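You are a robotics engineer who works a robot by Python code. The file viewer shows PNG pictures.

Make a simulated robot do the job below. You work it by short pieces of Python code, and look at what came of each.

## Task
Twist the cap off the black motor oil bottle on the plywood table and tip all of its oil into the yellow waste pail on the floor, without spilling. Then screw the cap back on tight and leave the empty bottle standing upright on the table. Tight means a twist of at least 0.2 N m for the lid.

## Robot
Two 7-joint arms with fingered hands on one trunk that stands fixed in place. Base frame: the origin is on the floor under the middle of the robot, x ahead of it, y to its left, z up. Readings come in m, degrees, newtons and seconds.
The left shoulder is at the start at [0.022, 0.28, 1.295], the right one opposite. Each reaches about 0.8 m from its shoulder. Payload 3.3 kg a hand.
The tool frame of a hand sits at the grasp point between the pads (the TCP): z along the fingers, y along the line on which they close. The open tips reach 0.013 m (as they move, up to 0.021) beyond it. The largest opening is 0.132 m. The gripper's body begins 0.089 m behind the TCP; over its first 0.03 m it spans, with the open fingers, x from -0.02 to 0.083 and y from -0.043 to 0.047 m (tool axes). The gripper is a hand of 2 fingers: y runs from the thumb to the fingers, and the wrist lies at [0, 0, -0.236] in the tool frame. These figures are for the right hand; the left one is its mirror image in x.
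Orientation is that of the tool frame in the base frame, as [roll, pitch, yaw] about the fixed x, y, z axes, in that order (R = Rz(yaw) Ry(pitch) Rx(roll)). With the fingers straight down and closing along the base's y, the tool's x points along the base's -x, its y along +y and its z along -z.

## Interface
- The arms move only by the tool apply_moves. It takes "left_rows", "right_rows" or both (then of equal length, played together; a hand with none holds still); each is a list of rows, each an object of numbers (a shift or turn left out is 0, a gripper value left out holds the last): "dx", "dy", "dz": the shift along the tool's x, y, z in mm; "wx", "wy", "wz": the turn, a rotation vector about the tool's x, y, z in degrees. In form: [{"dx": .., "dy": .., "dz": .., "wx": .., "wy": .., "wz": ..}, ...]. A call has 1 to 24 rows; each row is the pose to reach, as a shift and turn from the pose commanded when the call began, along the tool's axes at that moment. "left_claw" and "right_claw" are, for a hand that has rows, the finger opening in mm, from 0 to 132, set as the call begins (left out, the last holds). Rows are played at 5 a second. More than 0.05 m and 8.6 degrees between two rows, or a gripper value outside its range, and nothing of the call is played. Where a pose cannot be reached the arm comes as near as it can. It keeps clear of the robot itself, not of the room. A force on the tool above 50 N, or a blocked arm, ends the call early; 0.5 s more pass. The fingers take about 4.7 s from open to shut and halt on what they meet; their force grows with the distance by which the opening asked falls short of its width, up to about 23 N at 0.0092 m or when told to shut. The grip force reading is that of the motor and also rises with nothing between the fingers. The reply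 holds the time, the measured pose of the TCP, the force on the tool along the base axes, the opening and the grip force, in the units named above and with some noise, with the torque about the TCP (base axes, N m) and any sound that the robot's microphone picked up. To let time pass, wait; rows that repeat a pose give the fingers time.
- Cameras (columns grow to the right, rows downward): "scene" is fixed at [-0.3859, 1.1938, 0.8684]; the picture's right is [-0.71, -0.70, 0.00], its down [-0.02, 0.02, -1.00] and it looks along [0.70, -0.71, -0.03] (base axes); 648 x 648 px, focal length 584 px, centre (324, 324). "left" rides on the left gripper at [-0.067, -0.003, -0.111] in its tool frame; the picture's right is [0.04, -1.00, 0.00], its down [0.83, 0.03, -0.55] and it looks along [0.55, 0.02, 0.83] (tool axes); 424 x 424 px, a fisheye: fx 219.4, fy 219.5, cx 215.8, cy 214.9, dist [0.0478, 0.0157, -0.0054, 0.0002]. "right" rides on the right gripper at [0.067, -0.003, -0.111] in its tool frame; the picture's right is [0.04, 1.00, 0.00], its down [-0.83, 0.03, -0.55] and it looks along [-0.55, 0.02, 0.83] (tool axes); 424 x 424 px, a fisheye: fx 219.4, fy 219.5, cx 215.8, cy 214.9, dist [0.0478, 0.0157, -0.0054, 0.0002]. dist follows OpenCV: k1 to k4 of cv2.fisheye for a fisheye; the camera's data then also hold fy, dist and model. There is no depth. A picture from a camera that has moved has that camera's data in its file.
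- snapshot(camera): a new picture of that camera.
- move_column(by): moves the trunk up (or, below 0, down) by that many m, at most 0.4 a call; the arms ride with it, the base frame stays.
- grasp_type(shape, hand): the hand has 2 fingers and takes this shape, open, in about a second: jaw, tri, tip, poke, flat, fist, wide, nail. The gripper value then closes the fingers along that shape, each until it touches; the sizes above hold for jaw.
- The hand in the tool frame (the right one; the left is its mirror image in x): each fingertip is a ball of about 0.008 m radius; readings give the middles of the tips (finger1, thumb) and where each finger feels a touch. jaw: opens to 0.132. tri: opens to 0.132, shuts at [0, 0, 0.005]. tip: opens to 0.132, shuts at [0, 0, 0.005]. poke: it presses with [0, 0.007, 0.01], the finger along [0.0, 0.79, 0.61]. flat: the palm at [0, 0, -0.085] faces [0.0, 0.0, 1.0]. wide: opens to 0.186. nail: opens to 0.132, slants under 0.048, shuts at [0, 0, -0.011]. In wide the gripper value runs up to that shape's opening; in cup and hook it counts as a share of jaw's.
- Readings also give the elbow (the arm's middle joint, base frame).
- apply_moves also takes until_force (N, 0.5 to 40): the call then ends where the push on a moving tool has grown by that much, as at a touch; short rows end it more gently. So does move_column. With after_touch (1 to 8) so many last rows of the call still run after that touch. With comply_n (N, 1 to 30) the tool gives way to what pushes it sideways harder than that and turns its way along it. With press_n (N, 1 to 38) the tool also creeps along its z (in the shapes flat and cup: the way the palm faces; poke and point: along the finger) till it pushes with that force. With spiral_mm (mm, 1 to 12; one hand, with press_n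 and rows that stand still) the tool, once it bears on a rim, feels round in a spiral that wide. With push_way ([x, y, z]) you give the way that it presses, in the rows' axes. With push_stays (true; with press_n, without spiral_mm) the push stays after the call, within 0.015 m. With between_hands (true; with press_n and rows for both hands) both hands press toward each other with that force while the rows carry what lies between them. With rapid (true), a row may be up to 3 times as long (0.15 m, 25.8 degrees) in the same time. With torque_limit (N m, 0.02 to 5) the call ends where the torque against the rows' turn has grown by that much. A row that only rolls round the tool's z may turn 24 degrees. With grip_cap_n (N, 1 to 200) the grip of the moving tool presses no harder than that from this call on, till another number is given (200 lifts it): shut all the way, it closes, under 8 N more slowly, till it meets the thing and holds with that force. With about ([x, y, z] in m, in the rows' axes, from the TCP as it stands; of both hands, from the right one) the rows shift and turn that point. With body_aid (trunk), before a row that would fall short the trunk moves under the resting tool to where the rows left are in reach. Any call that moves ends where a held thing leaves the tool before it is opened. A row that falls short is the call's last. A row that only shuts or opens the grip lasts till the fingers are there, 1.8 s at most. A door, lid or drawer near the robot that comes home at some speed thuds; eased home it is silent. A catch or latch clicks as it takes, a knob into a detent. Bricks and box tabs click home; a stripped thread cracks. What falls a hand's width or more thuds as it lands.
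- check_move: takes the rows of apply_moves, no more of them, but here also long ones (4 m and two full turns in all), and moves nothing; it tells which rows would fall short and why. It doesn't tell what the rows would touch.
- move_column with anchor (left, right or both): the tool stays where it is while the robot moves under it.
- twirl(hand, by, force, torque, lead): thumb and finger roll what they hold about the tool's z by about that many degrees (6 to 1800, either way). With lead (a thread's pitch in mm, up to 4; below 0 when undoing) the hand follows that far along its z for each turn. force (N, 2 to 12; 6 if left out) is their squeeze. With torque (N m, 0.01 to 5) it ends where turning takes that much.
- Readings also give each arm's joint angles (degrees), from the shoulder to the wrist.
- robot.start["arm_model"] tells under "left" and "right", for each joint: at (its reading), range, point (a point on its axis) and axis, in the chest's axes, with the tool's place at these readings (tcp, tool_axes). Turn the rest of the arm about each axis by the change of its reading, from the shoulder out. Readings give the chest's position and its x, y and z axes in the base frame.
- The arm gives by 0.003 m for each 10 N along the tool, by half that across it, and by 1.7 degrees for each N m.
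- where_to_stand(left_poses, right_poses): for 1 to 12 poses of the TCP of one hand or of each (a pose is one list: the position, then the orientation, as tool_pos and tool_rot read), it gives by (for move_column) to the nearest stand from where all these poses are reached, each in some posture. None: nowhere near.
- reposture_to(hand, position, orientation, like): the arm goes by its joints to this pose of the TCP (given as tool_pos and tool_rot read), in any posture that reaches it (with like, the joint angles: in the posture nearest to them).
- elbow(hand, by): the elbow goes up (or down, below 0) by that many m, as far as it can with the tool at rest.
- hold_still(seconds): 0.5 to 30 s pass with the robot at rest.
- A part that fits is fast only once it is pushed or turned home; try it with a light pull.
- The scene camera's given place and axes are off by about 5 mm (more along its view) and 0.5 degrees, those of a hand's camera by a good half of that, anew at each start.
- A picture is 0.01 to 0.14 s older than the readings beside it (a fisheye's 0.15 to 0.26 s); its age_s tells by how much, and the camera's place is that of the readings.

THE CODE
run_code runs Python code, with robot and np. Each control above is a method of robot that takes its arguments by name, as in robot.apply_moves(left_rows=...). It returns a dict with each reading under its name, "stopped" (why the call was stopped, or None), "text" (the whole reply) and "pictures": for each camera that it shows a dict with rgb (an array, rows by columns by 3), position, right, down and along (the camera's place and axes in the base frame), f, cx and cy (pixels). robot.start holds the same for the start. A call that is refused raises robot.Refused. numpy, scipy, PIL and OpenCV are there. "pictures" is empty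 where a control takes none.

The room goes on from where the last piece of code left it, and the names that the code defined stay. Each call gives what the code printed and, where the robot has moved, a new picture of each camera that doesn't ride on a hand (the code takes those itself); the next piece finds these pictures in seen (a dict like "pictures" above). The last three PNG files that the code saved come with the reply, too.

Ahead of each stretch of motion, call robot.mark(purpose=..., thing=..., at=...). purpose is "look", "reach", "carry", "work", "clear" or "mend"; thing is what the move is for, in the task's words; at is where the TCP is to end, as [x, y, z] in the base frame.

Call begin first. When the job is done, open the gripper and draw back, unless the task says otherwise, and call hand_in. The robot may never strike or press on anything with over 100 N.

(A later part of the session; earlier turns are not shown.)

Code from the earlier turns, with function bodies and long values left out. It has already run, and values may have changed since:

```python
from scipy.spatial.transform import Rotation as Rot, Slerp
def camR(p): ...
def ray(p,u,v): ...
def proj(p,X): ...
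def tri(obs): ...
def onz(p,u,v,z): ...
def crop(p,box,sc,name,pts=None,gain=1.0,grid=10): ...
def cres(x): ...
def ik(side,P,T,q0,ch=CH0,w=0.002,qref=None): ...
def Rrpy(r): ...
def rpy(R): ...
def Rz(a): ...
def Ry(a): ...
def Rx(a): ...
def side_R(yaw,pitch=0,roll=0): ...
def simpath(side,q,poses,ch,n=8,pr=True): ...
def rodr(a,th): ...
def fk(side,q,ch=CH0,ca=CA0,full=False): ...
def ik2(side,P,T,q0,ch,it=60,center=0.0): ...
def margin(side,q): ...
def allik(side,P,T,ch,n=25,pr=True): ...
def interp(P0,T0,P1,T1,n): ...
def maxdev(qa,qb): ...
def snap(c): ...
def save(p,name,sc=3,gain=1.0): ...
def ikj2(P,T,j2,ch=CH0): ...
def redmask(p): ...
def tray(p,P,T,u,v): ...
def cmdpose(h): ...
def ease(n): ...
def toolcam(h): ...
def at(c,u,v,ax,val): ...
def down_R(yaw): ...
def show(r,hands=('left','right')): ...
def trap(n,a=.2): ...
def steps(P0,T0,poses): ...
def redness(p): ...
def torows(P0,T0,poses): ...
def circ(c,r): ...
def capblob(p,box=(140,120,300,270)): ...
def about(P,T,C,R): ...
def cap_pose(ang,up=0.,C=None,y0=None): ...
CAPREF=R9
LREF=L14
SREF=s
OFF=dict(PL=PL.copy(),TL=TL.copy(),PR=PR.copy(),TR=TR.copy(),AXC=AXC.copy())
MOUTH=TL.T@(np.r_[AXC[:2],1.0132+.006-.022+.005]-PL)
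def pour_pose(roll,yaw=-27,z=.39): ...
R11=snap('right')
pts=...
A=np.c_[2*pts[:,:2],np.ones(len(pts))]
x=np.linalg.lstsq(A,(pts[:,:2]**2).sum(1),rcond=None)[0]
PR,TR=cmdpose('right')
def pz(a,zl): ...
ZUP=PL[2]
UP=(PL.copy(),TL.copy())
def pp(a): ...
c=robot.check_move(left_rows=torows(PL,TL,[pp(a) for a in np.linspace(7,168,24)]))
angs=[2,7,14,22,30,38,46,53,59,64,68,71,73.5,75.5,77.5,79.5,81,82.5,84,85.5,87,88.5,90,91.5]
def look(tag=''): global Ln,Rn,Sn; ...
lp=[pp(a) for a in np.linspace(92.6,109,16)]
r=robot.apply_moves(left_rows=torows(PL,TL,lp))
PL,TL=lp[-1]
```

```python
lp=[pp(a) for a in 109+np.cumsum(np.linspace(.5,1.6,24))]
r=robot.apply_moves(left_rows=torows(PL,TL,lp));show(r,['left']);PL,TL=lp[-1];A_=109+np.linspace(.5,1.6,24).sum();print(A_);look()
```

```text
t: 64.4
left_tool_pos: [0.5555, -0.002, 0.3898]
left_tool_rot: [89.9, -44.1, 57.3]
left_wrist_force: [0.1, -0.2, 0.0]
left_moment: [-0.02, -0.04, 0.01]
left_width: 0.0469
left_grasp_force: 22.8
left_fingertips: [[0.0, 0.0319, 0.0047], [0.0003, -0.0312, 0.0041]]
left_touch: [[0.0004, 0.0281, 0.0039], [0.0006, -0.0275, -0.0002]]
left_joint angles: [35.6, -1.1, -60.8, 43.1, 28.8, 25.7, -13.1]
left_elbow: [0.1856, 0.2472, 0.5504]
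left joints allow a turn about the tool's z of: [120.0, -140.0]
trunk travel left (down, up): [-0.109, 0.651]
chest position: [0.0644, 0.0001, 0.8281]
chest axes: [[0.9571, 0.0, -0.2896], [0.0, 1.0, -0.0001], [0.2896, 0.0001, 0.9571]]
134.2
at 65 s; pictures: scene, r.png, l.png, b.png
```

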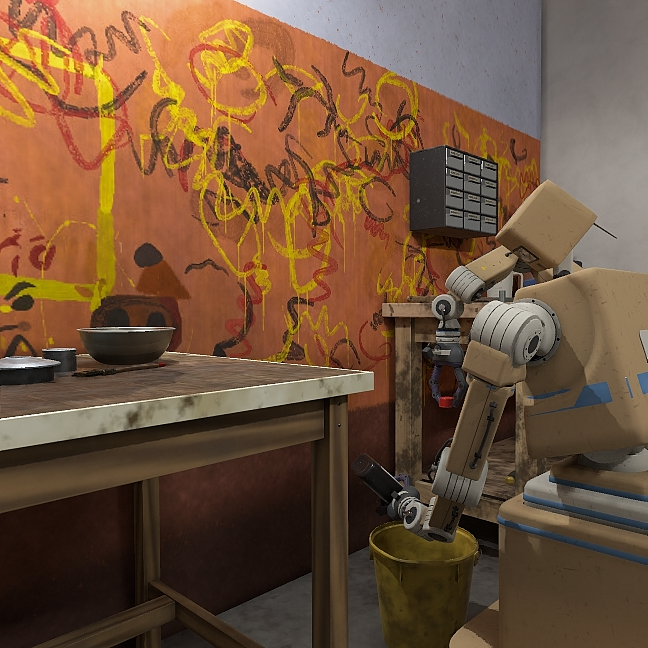

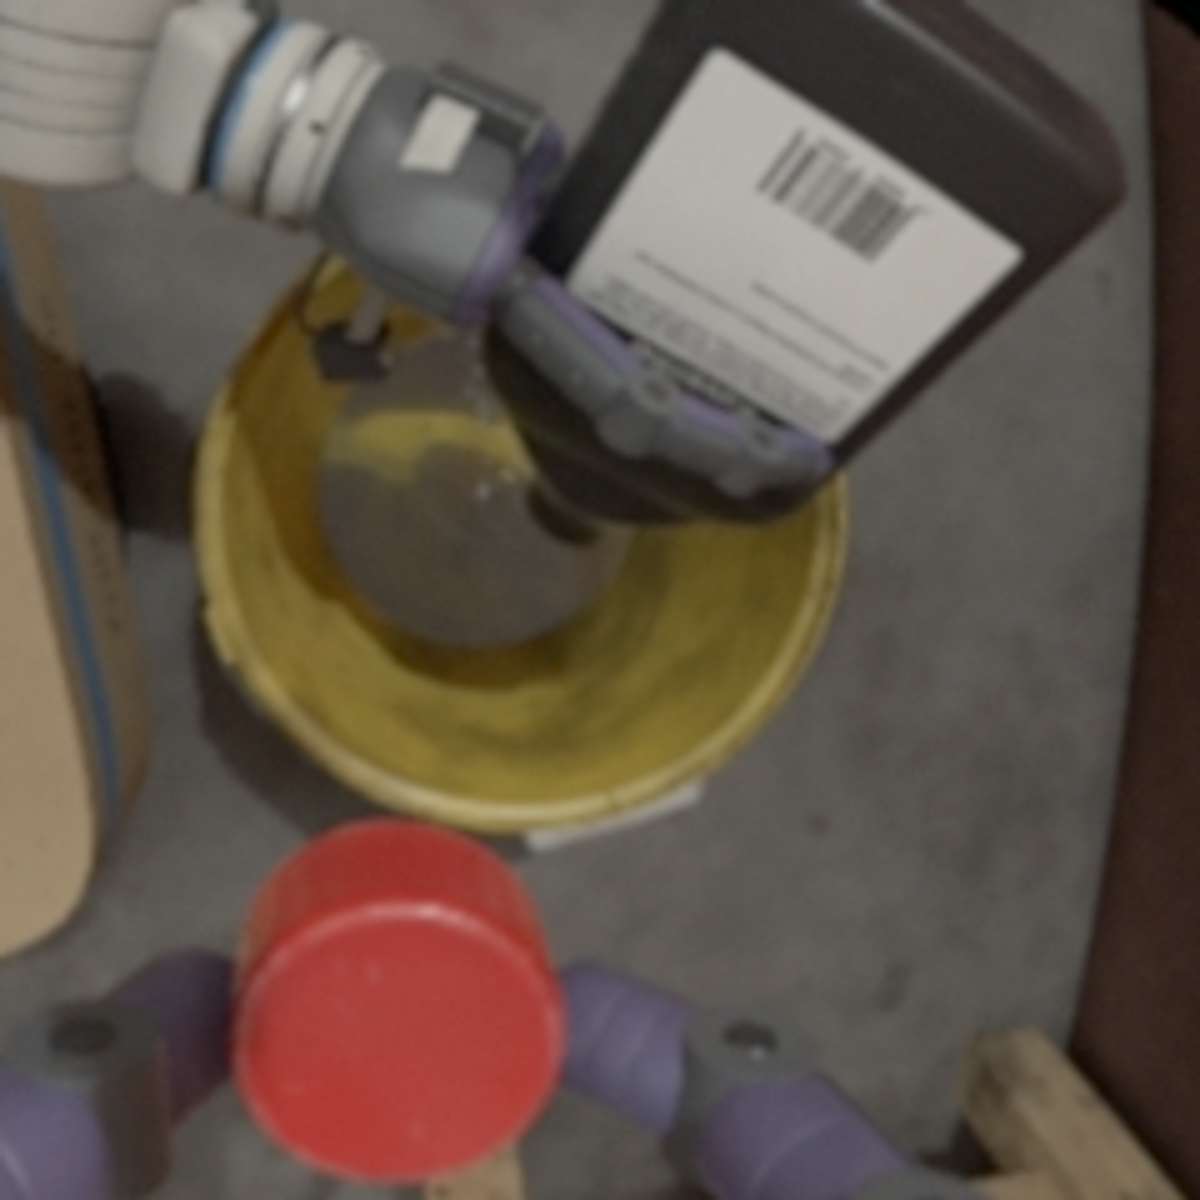

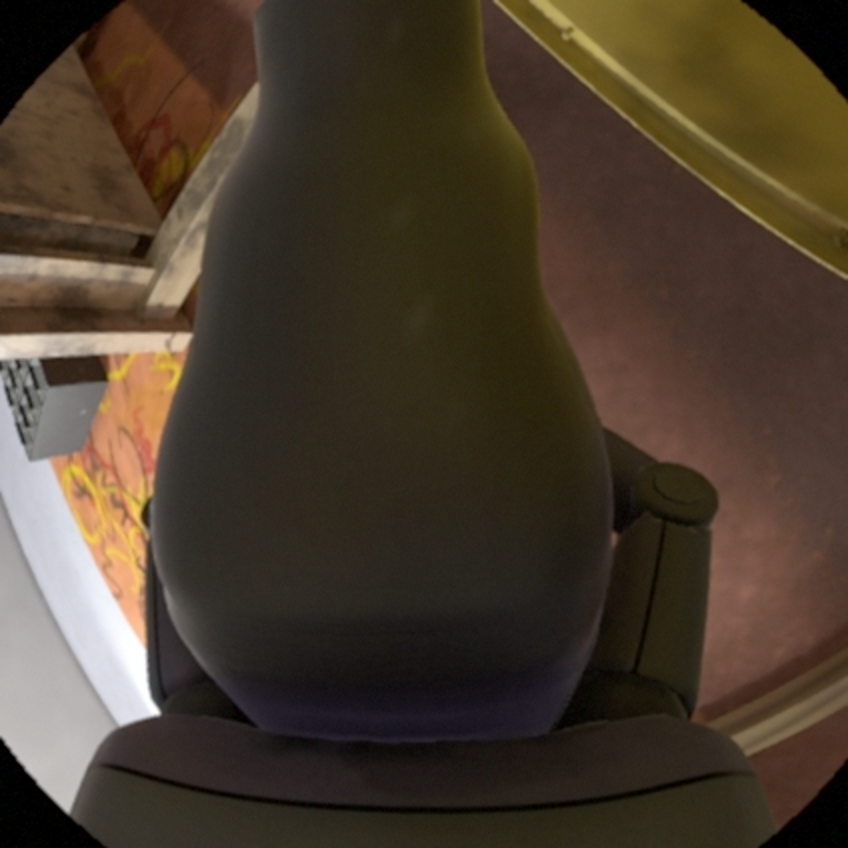

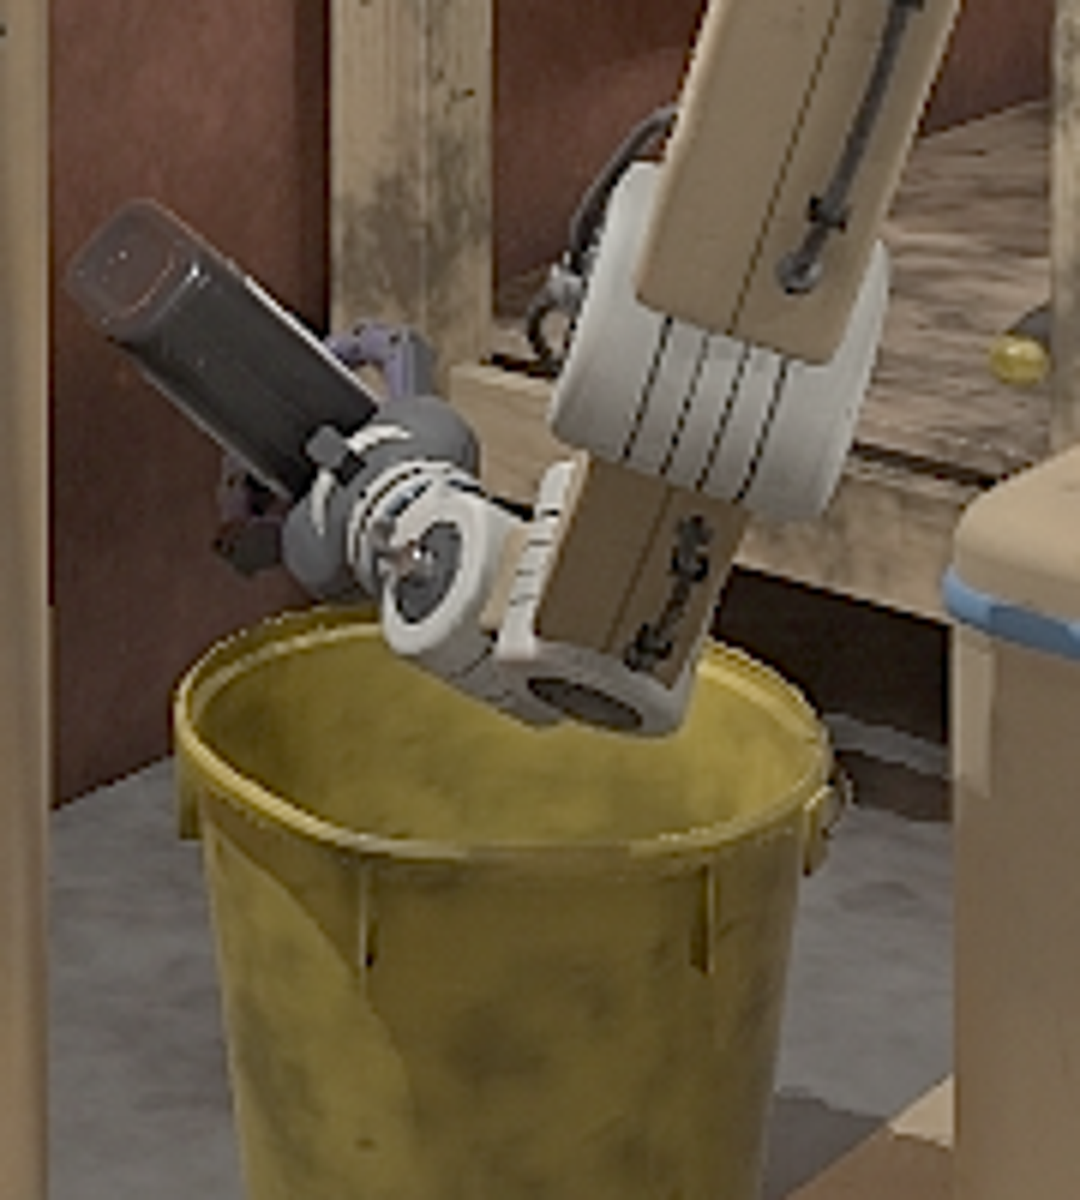

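```python
lp=[pp(A_+(160-A_)*s) for s in ease(10)]
r=robot.apply_moves(left_rows=torows(PL,TL,lp));show(r,['left']);PL,TL=lp[-1];A_=160
Ra=snap('right');Sa=snap('scene')
r=robot.hold_still(seconds=4);show(r,['left']);look()
a=np.concatenate([Ra['rgb'][30:180,170:320],Rn['rgb'][30:180,170:320]],1);crop({'rgb':a},(0,0,300,150),5,'r.png',gain=1.5,grid=0)
a=np.concatenate([Sa['rgb'][440:590,350:500],Sn['rgb'][440:590,350:500]],1);crop({'rgb':a},(0,0,300,150),5,'b.png',gain=1.6,grid=0)
```

```text
t: 69.5
left_tool_pos: [0.5324, -0.0407, 0.3939]
left_tool_rot: [90.1, -70.0, 55.4]
left_wrist_force: [0.0, -1.1, -0.4]
left_moment: [-0.01, -0.02, 0.02]
left_width: 0.0469
left_grasp_force: 23.0
left_fingertips: [[0.0, 0.0319, 0.0047], [0.0001, -0.03, 0.0041]]
left_touch: [[-0.0002, 0.0277, 0.0028], [0.0001, -0.0272, -0.0004]]
left_joint angles: [36.3, -3.8, -71.3, 42.0, 36.9, 21.2, -33.9]
left_elbow: [0.1828, 0.2342, 0.5541]
left joints allow a turn about the tool's z of: [90.0, -110.0]
trunk travel left (down, up): [-0.109, 0.651]
chest position: [0.0644, 0.0001, 0.8281]
chest axes: [[0.9572, 0.0, -0.2895], [0.0, 1.0, -0.0001], [0.2895, 0.0001, 0.9572]]
t: 73.5
left_tool_pos: [0.5326, -0.0407, 0.394]
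left_tool_rot: [90.1, -69.9, 55.4]
left_wrist_force: [0.0, 0.8, -0.4]
left_mean force: [-0.06, -0.1, 0.1]
left_moment: [-0.02, -0.02, 0.02]
left_width: 0.0469
left_grasp_force: 23.3
left_fingertips: [[0.0, 0.0319, 0.0047], [0.0001, -0.03, 0.0041]]
left_touch: [[-0.0008, 0.028, 0.0026], [-0.0001, -0.0266, -0.0004]]
left_joint angles: [36.3, -3.8, -71.3, 42.0, 36.9, 21.2, -33.8]
left_elbow: [0.1842, 0.2332, 0.5551]
trunk travel left (down, up): [-0.109, 0.651]
chest position: [0.0644, -0.0, 0.8281]
chest axes: [[0.9572, 0.0, -0.2896], [0.0, 1.0, 0.0], [0.2896, 0.0, 0.9572]]
at 74 s; pictures: scene, l.png, r.png, b.png
```

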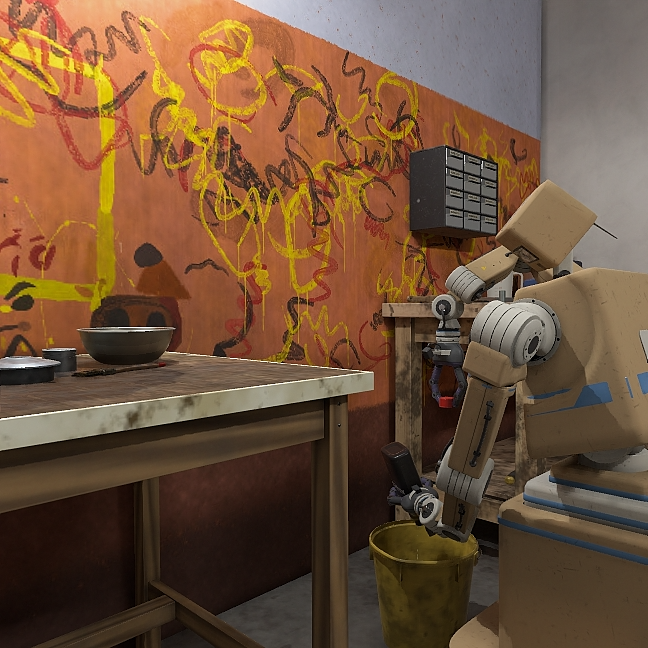

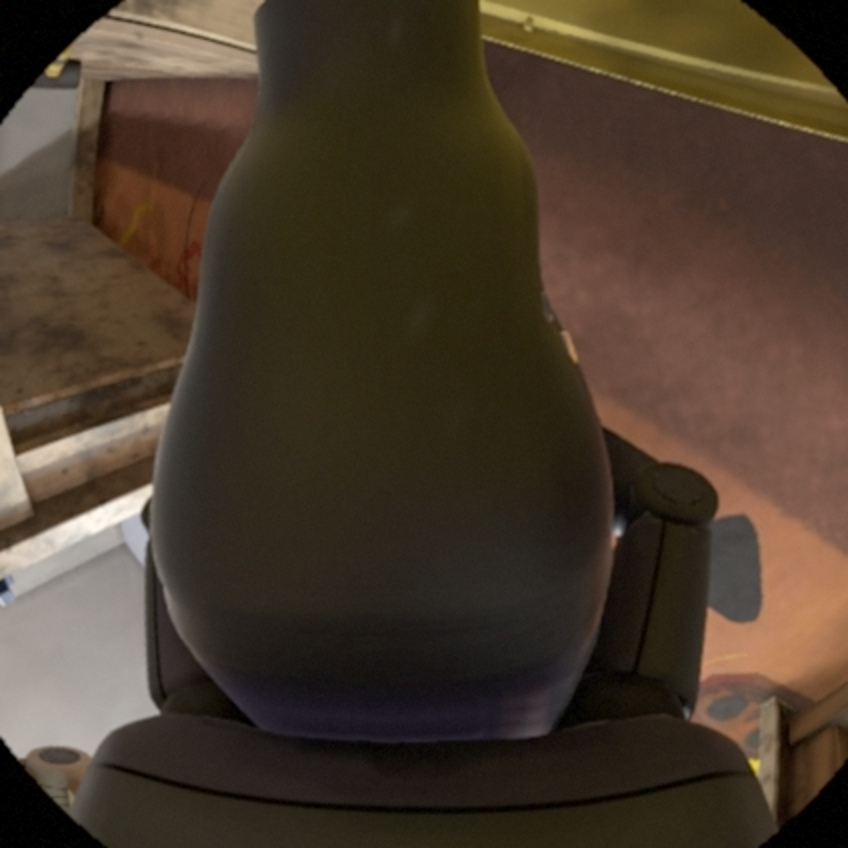

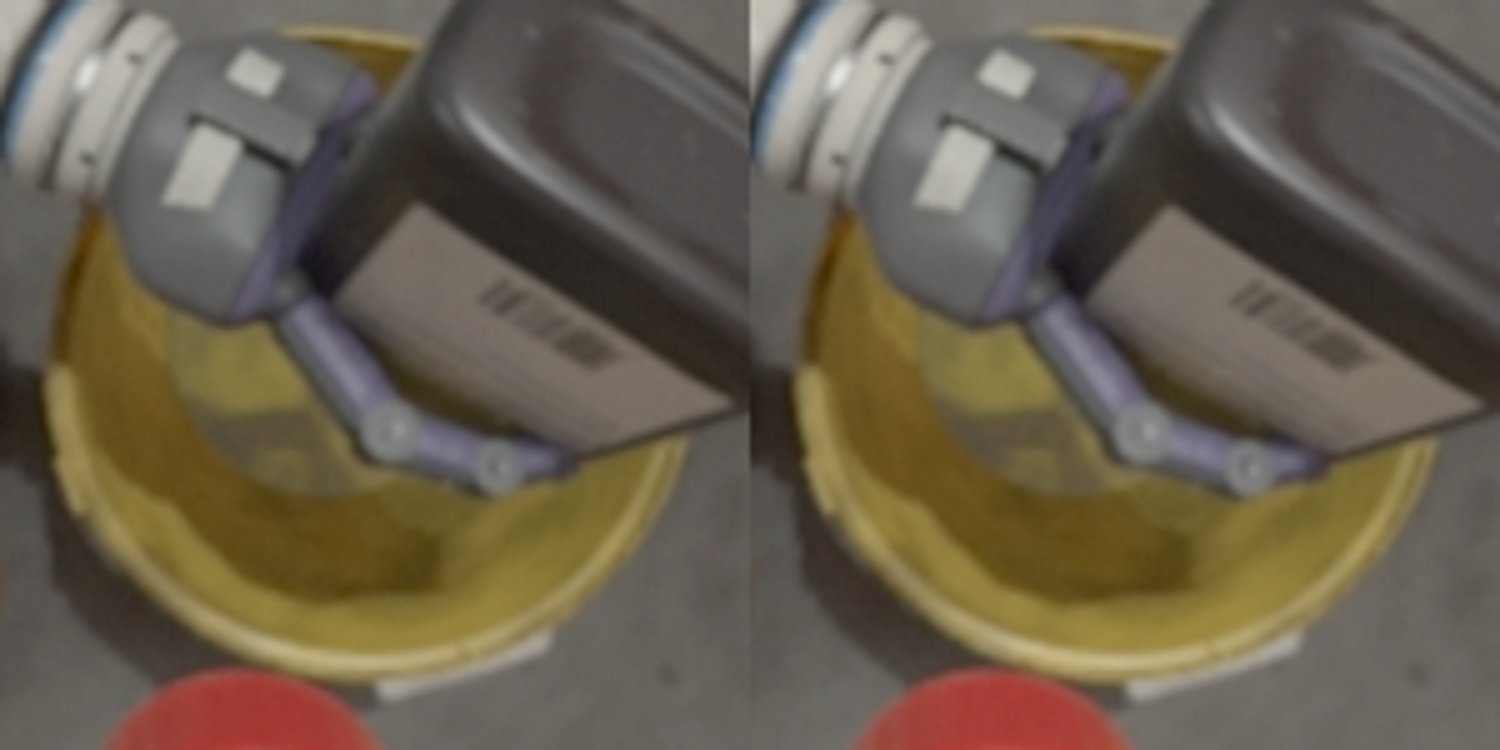

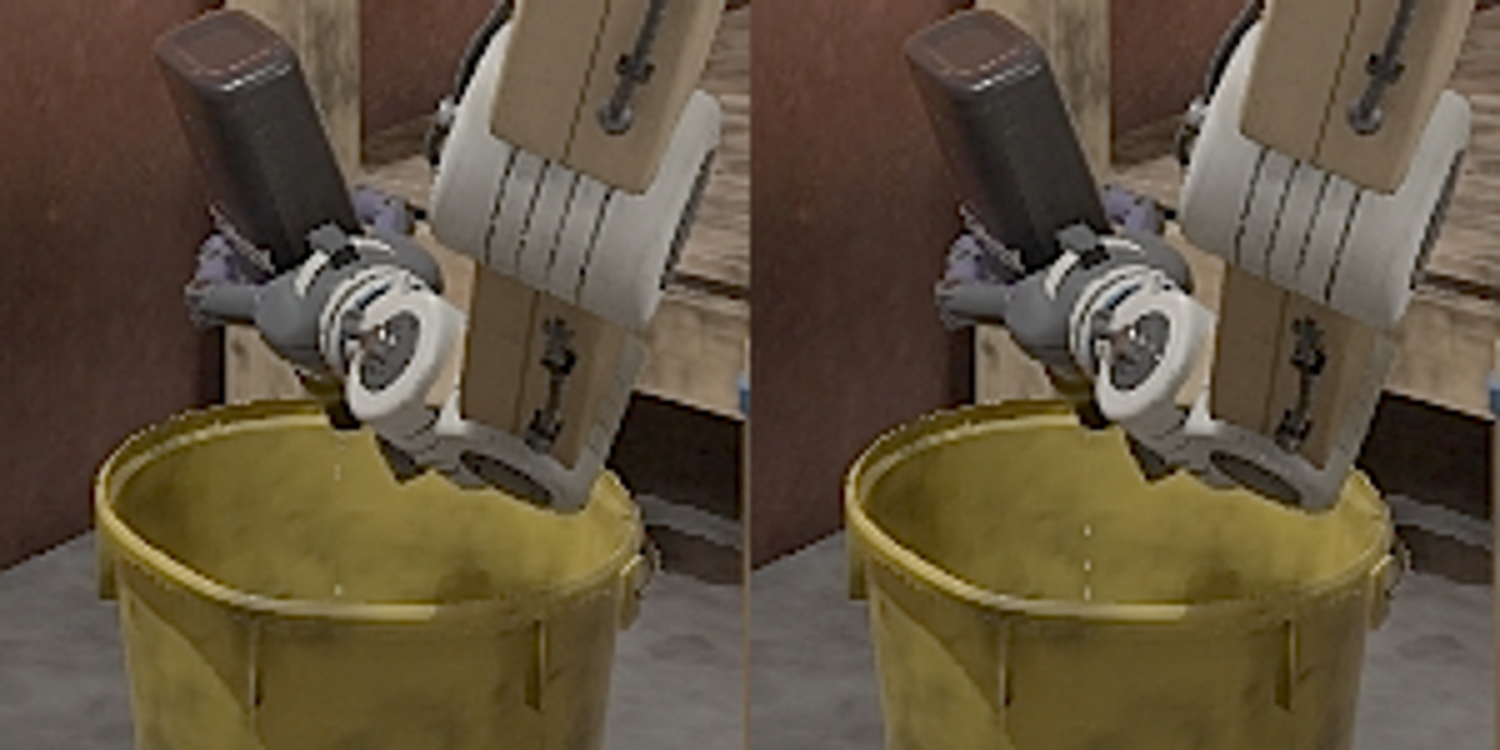

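```python
fr=[]
for i in range(6):
    r=robot.hold_still(seconds=3);s=snap('scene');fr.append(s['rgb'][515:565,402:434]);print(r['t'],r['left_mean force'],r['left_moment'],[l for l in r['text'].split('\n') if 'sound' in l or 'heard' in l])
a=np.concatenate(fr,1);crop({'rgb':a},(0,0,192,50),8,'b.png',gain=1.7,grid=0)
```

```text
79.1 [0.11, 0.11, -0.21] [-0.03, -0.02, 0.01] []
82.1 [-0.09, 0.0, 0.22] [-0.03, -0.06, -0.01] []
85.1 [-0.13, -0.07, 0.25] [0.0, -0.03, -0.01] []
88.1 [0.08, 0.1, -0.03] [-0.01, -0.04, 0.0] []
91.1 [-0.13, 0.05, 0.16] [-0.02, -0.05, 0.02] []
94.1 [-0.01, 0.07, -0.07] [-0.02, -0.01, 0.03] []
at 94 s; pictures: scene, b.png
```

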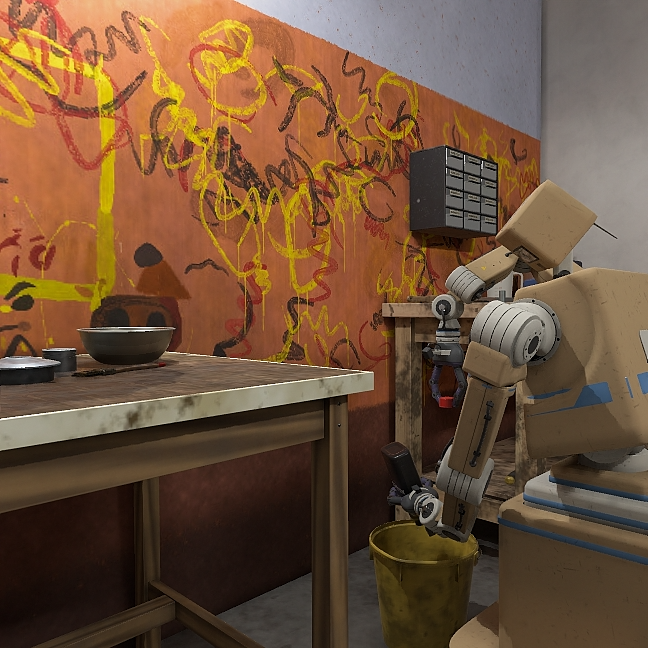

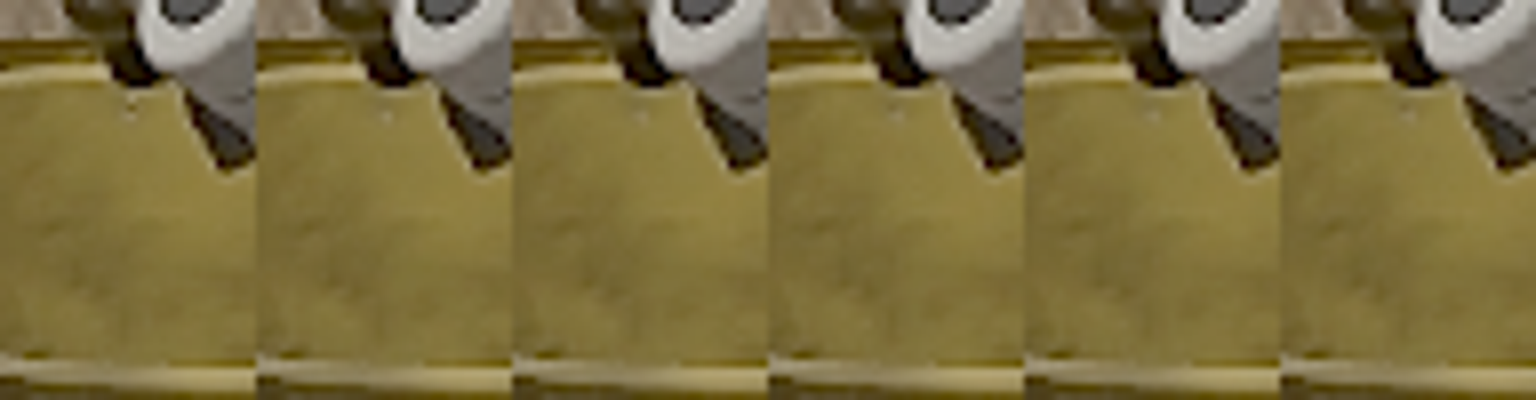

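```python
fr=[]
for dt in(3.3,2.7,3.1,4.2):
    r=robot.hold_still(seconds=dt);fr.append(np.mean([snap('scene')['rgb'][515:565,402:434] for k in range(3)],0));print(r['t'],r['left_mean force'],r['left_moment'])
a=np.concatenate(fr,1);crop({'rgb':a},(0,0,128,50),10,'b.png',gain=1.7,grid=0)
print(capblob(snap('right')))
```

```text
97.4 [-0.05, -0.01, -0.08] [0.03, 0.02, 0.0]
100.1 [0.03, 0.17, 0.03] [-0.03, -0.01, -0.02]
103.2 [-0.04, -0.09, -0.04] [0.0, 0.0, 0.01]
107.4 [0.13, -0.01, -0.14] [-0.02, 0.01, -0.01]
(array([ 186,  163,   66,   74, 3882], dtype=int32), array([218.3076, 200.2215]))
at 107 s; pictures: scene, b.png
```

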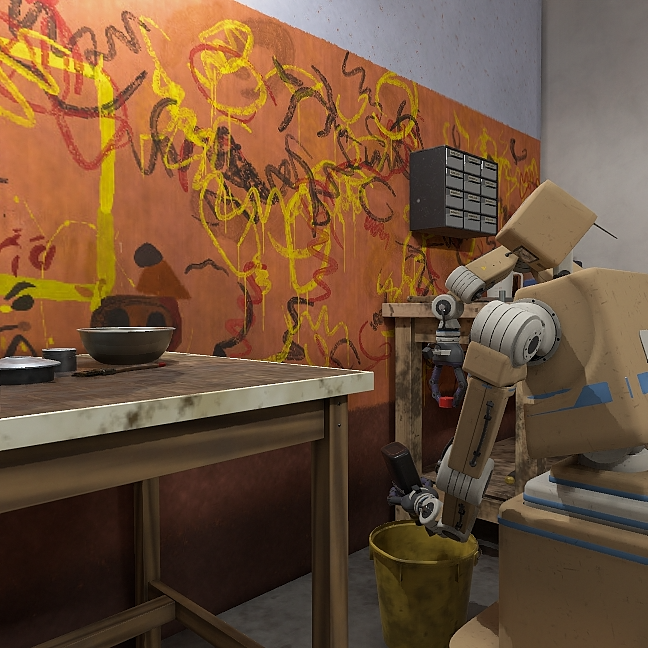

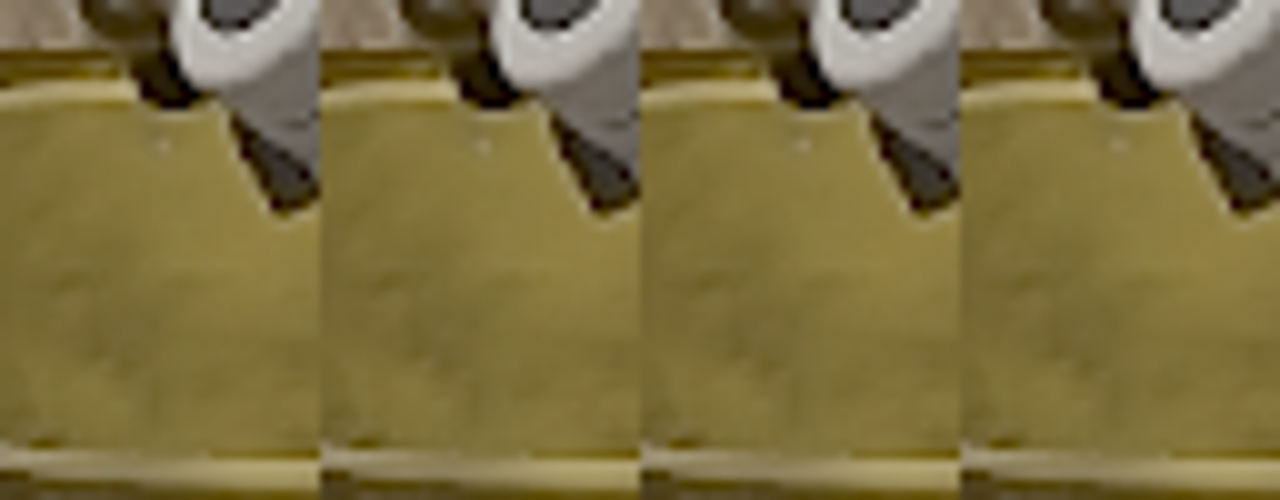

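```python
M0=PL+TL@MOUTH;y0=np.interp(160,[0,90,165],[-27,-30,-35])
def back_path(E,yaw):
    M1=E+side_R(yaw)@MOUTH;out=[]
    for s in trap(24,.15):
        T=side_R(y0+(yaw-y0)*s,0,160*(1-s));k=np.clip((s-.4)/.6,0,1);k=k*k*(3-2*k)
        P=M0+(M1-M0)*k-T@MOUTH;P[2]=PL[2]+(E[2]-PL[2])*np.clip((s-.25)/.75,0,1);out.append((P,T))
    return out
for E in (OFF['PL']+[0,0,-.42],OFF['PL']+[.03,.03,-.42],OFF['PL']+[.06,.06,-.42],UP[0]):
    lp=back_path(E,-27);c=robot.check_move(left_rows=torows(PL,TL,lp));print(E,steps(PL,TL,lp),c['text'][:200])
    if c['text'].startswith('every row'): break
robot.mark(purpose='carry',thing='empty motor oil bottle back under its cap',at=list(map(float,OFF['PL'])))
r=robot.apply_moves(left_rows=torows(PL,TL,lp));show(r,['left']);PL,TL=lp[-1]
Rb=snap('right');save(Rb,'r0.png',sc=3,gain=1.5)
if not r['stopped']:
    r=robot.move_column(by=0.4);show(r)
    Rn=snap('right');Ln=snap('left');save(Rn,'r.png',sc=3,gain=1.5);print(capblob(Rn))
    s=snap('scene');crop(s,(400,190,520,350),7,'b.png',gain=1.5)
    PL,TL=cmdpose('left');PR,TR=cmdpose('right');print(PL,PR,OFF)
```

```text
[ 0.4503 -0.0865  0.492 ] (np.float64(0.018052788402506553), np.float64(7.852121993022381)) left hand would fall short: row 18, 20, 21, 22, 23, 24 (row 18: the arm would meet the robot's body; short by 0.017 m and 7.0 degrees; no clear posture reaches the last pose from here; it does with th
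[ 0.4803 -0.0565  0.492 ] (np.float64(0.014251946087122084), np.float64(7.852121993022381)) left hand would fall short: row 21, 22, 23, 24 (row 21: the arm would meet the robot's body; short by 0.014 m and 7.0 degrees; no clear posture reaches the last pose from here; it does with the tool t
[ 0.5103 -0.0265  0.492 ] (np.float64(0.011449887177845366), np.float64(7.852121993022381)) every row is in reach
left fingertips at the last pose, as now bent (base frame): [[0.529, 0.0, 0.492], [0.5, -0.055, 0.492]]
t: 113.1
left_tool_pos: [0.5114, -0.0257, 0.4942]
left_tool_rot: [157.4, 89.8, 130.4]
left_wrist_force: [0.0, 0.2, -0.1]
left_moment: [-0.02, -0.02, 0.02]
left_width: 0.0469
left_grasp_force: 22.6
left_fingertips: [[0.0, 0.0319, 0.0047], [0.0001, -0.03, 0.0041]]
left_touch: [[0.0004, 0.0278, 0.0034], [0.0001, -0.0268, -0.0007]]
left_joint angles: [13.1, -4.4, -39.2, 88.3, 12.1, 2.9, 84.7]
left_elbow: [0.0823, 0.2406, 0.5311]
left joints allow a turn about the tool's z of: [310.0, 0.0]
trunk travel left (down, up): [-0.109, 0.651]
chest position: [0.0641, -0.0, 0.8279]
chest axes: [[0.9572, 0.0, -0.2895], [0.0, 1.0, 0.0], [0.2895, 0.0, 0.9572]]
t: 119.0
left_tool_pos: [0.5108, -0.0261, 0.8918]
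left_tool_rot: [-19.3, 89.8, -46.1]
left_wrist_force: [0.7, 0.6, 0.2]
left_moment: [-0.05, -0.03, 0.0]
left_width: 0.0469
left_grasp_force: 22.6
left_fingertips: [[0.0, 0.0319, 0.0047], [0.0001, -0.03, 0.0041]]
left_touch: [[0.0001, 0.0277, 0.0033], [-0.0002, -0.0273, 0.0001]]
left_joint angles: [8.1, -5.9, -38.0, 75.4, 11.5, 5.7, 90.8]
left_elbow: [0.0824, 0.2338, 0.9474]
right_tool_pos: [0.4225, -0.0715, 1.028]
right_tool_rot: [-180.0, -0.1, 79.7]
right_wrist_force: [-0.2, 0.8, 0.4]
right_moment: [0.02, -0.02, 0.03]
right_width: 0.0345
right_grasp_force: 23.0
right_fingertips: [[0.0006, 0.0235, 0.0055], [-0.0002, -0.0237, 0.0041]]
right_touch: [[0.0009, 0.0203, 0.0051], [0.0011, -0.0194, 0.0047]]
right_joint angles: [131.9, -8.3, -135.7, 83.0, -41.2, 45.6, -164.8]
right_elbow: [0.2539, -0.221, 1.3965]
trunk travel left (down, up): [-0.509, 0.251]
chest position: [0.0072, 0.0001, 1.2277]
chest axes: [[0.9998, 0.0, -0.0209], [0.0, 1.0, -0.0001], [0.0209, 0.0001, 0.9998]]
(array([ 186,  164,   66,   74, 3936], dtype=int32), array([218.3321, 200.3117]))
[ 0.5101 -0.0263  0.8921] [ 0.4217 -0.0731  1.0293] {'PL': array([ 0.4503, -0.0865,  0.912 ]), 'TL': array([[ 0.   ,  0.454,  0.891],
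       [ 0.   ,  0.891, -0.454],
       [-1.   ,  0.   ,  0.   ]]), 'PR': array([ 0.4212, -0.0731,  1.0285]), 'TR': array([[ 0.1736,  0.9848,  0.    ],
       [ 0.9848, -0.1736, -0.    ],
       [ 0.    ,  0.    , -1.    ]]), 'AXC': array([ 0.4214, -0.0721,  1.0132])}
at 119 s; pictures: scene, r0.png, r.png, b.png
```

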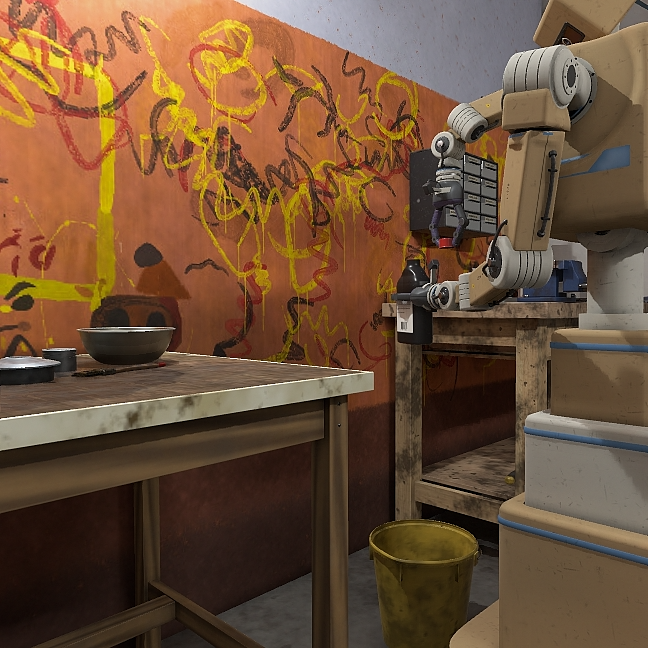

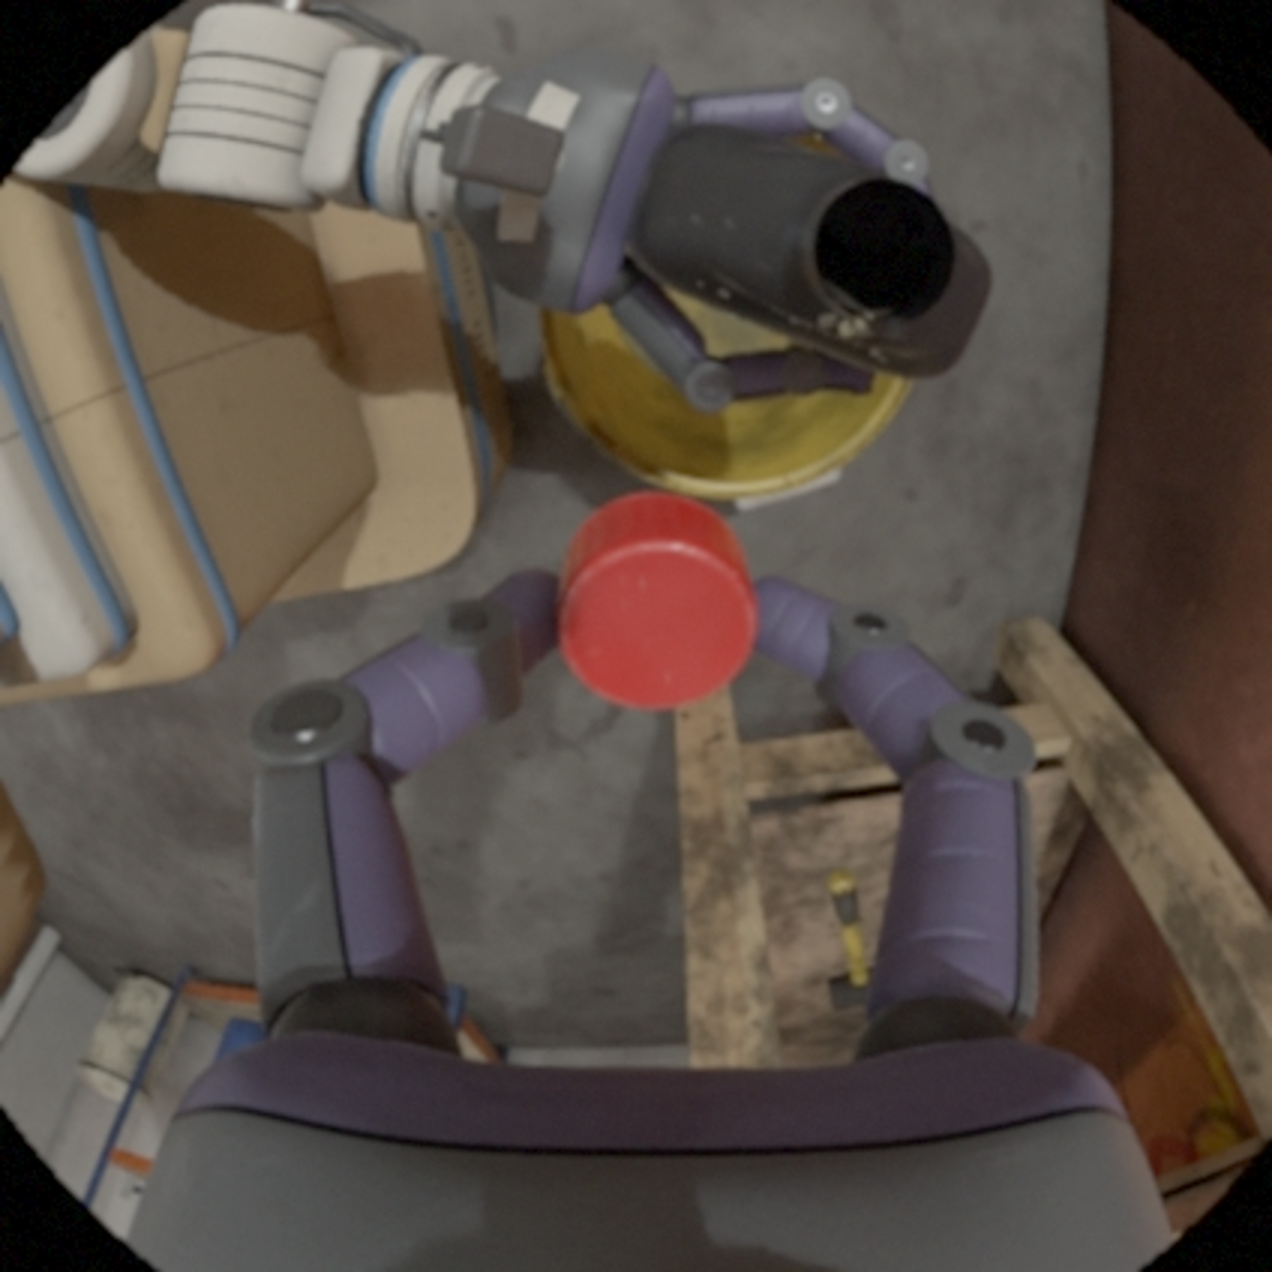

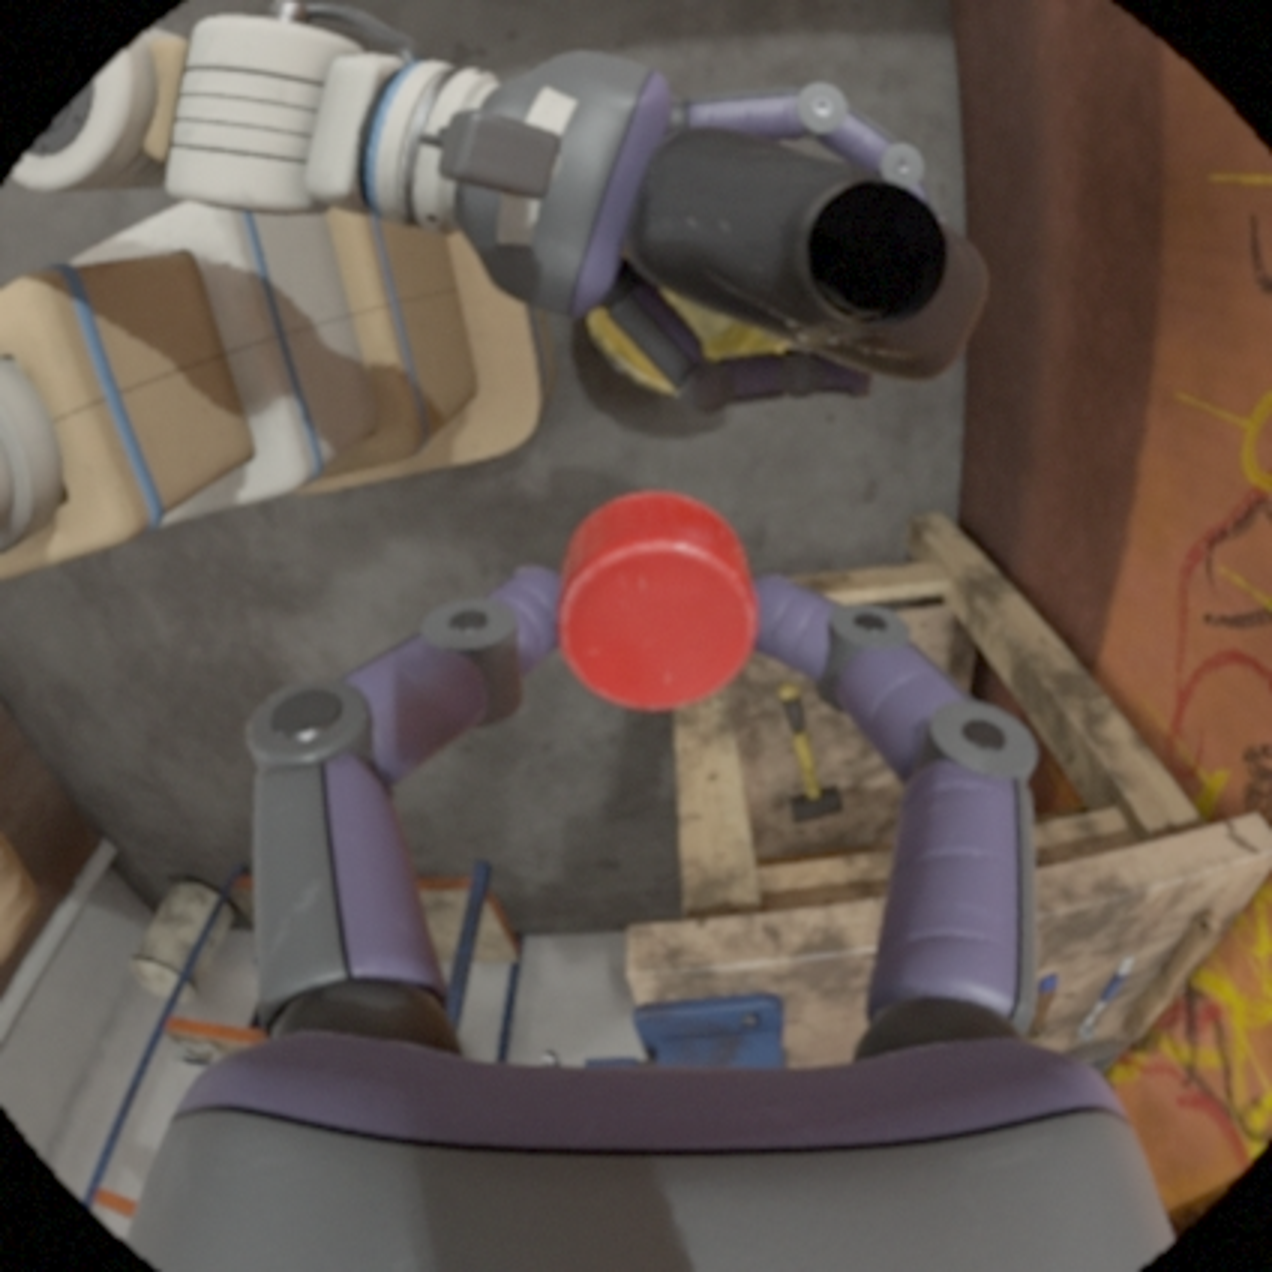

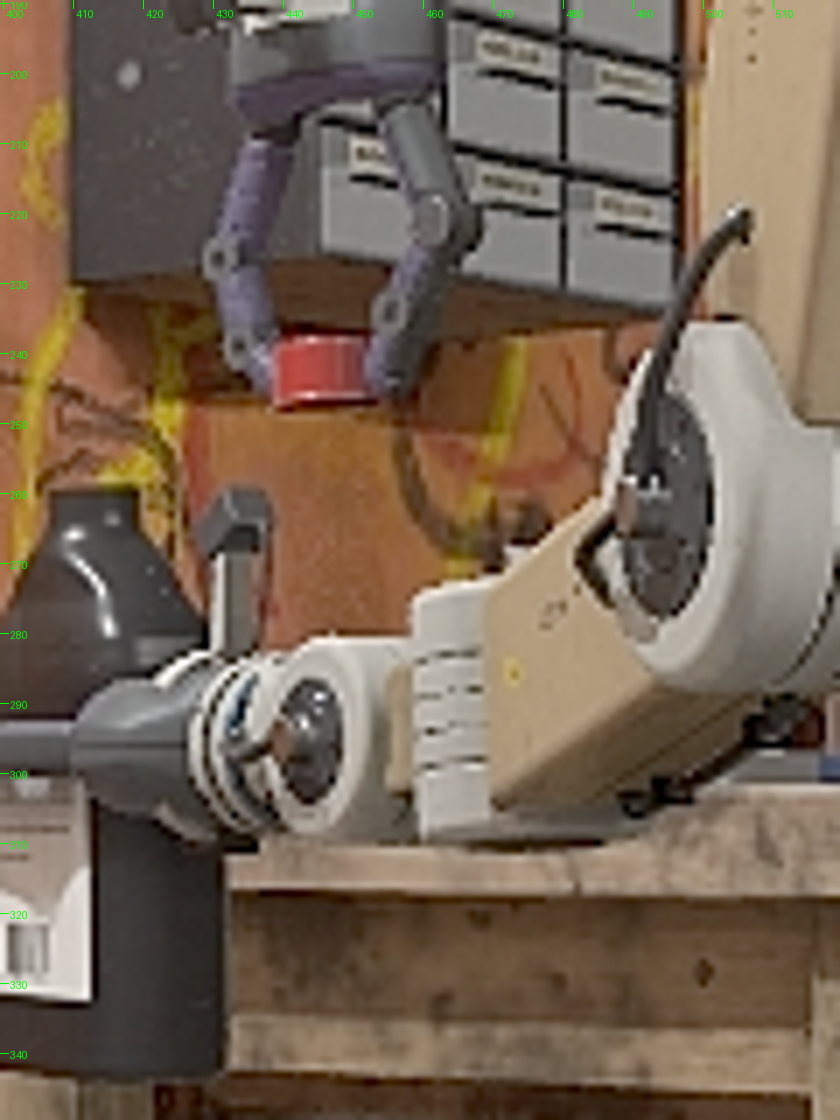

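```python
E=OFF['PL'];c=E+[.005,.005,-.02]
lp=[((1-s)**2*PL+2*s*(1-s)*c+s*s*E,OFF['TL']) for s in ease(7)]
ck=robot.check_move(left_rows=torows(PL,TL,lp));print(ck['text'])
if ck['text'].startswith('every row'):
    r=robot.apply_moves(left_rows=torows(PL,TL,lp));show(r);PL,TL=lp[-1]
def cmp(Rref,Lref,Sref):
    global Rn,Ln,Sn
    Rn=snap('right');Ln=snap('left');Sn=snap('scene')
    crop({'rgb':np.concatenate([Rref['rgb'][80:245,140:290],Rn['rgb'][80:245,140:290]],1)},(0,0,300,165),5,'r.png',gain=1.8)
    crop({'rgb':np.concatenate([Lref['rgb'][0:120,80:290],Ln['rgb'][0:120,80:290]],0)},(0,0,210,240),5,'l.png',gain=1.6)
    crop({'rgb':np.concatenate([Sref['rgb'][222:282,420:475],Sn['rgb'][222:282,420:475]],1)},(0,0,110,60),13,'b.png',gain=1.5)
cmp(CAPREF,LREF,SREF)
```

```text
every row is in reach
left fingertips at the last pose, as now bent (base frame): [[0.469, -0.06, 0.912], [0.44, -0.115, 0.912]]
t: 121.4
left_tool_pos: [0.4502, -0.0868, 0.9126]
left_tool_rot: [-23.4, 89.7, -50.1]
left_wrist_force: [0.0, 0.3, 0.3]
left_moment: [-0.09, 0.0, -0.04]
left_width: 0.0469
left_grasp_force: 23.2
left_fingertips: [[0.0, 0.0319, 0.0047], [0.0001, -0.03, 0.0041]]
left_touch: [[-0.0001, 0.0281, 0.0031], [0.0003, -0.0268, 0.0002]]
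left_joint angles: [8.1, -6.7, -59.6, 79.1, 32.9, 0.2, 93.2]
left_elbow: [0.0726, 0.2246, 0.9473]
right_tool_pos: [0.4216, -0.0733, 1.0298]
right_tool_rot: [179.9, -0.2, 79.7]
right_wrist_force: [-0.5, 0.1, 1.0]
right_moment: [0.03, -0.03, -0.01]
right_width: 0.0346
right_grasp_force: 23.0
right_fingertips: [[0.0006, 0.0235, 0.0055], [-0.0002, -0.0237, 0.0041]]
right_touch: [[0.0005, 0.0193, 0.0043], [0.0014, -0.0193, 0.0037]]
right_joint angles: [132.1, -8.1, -135.5, 83.3, -41.3, 45.5, -164.8]
right_elbow: [0.2515, -0.2202, 1.4011]
left joints allow a turn about the tool's z of: [320.0, 0.0]
trunk travel left (down, up): [-0.509, 0.251]
chest position: [0.007, -0.0002, 1.2275]
chest axes: [[0.9998, 0.0, -0.0207], [0.0, 1.0, 0.0002], [0.0207, -0.0002, 0.9998]]
at 121 s; pictures: scene, r.png, l.png, b.png
```

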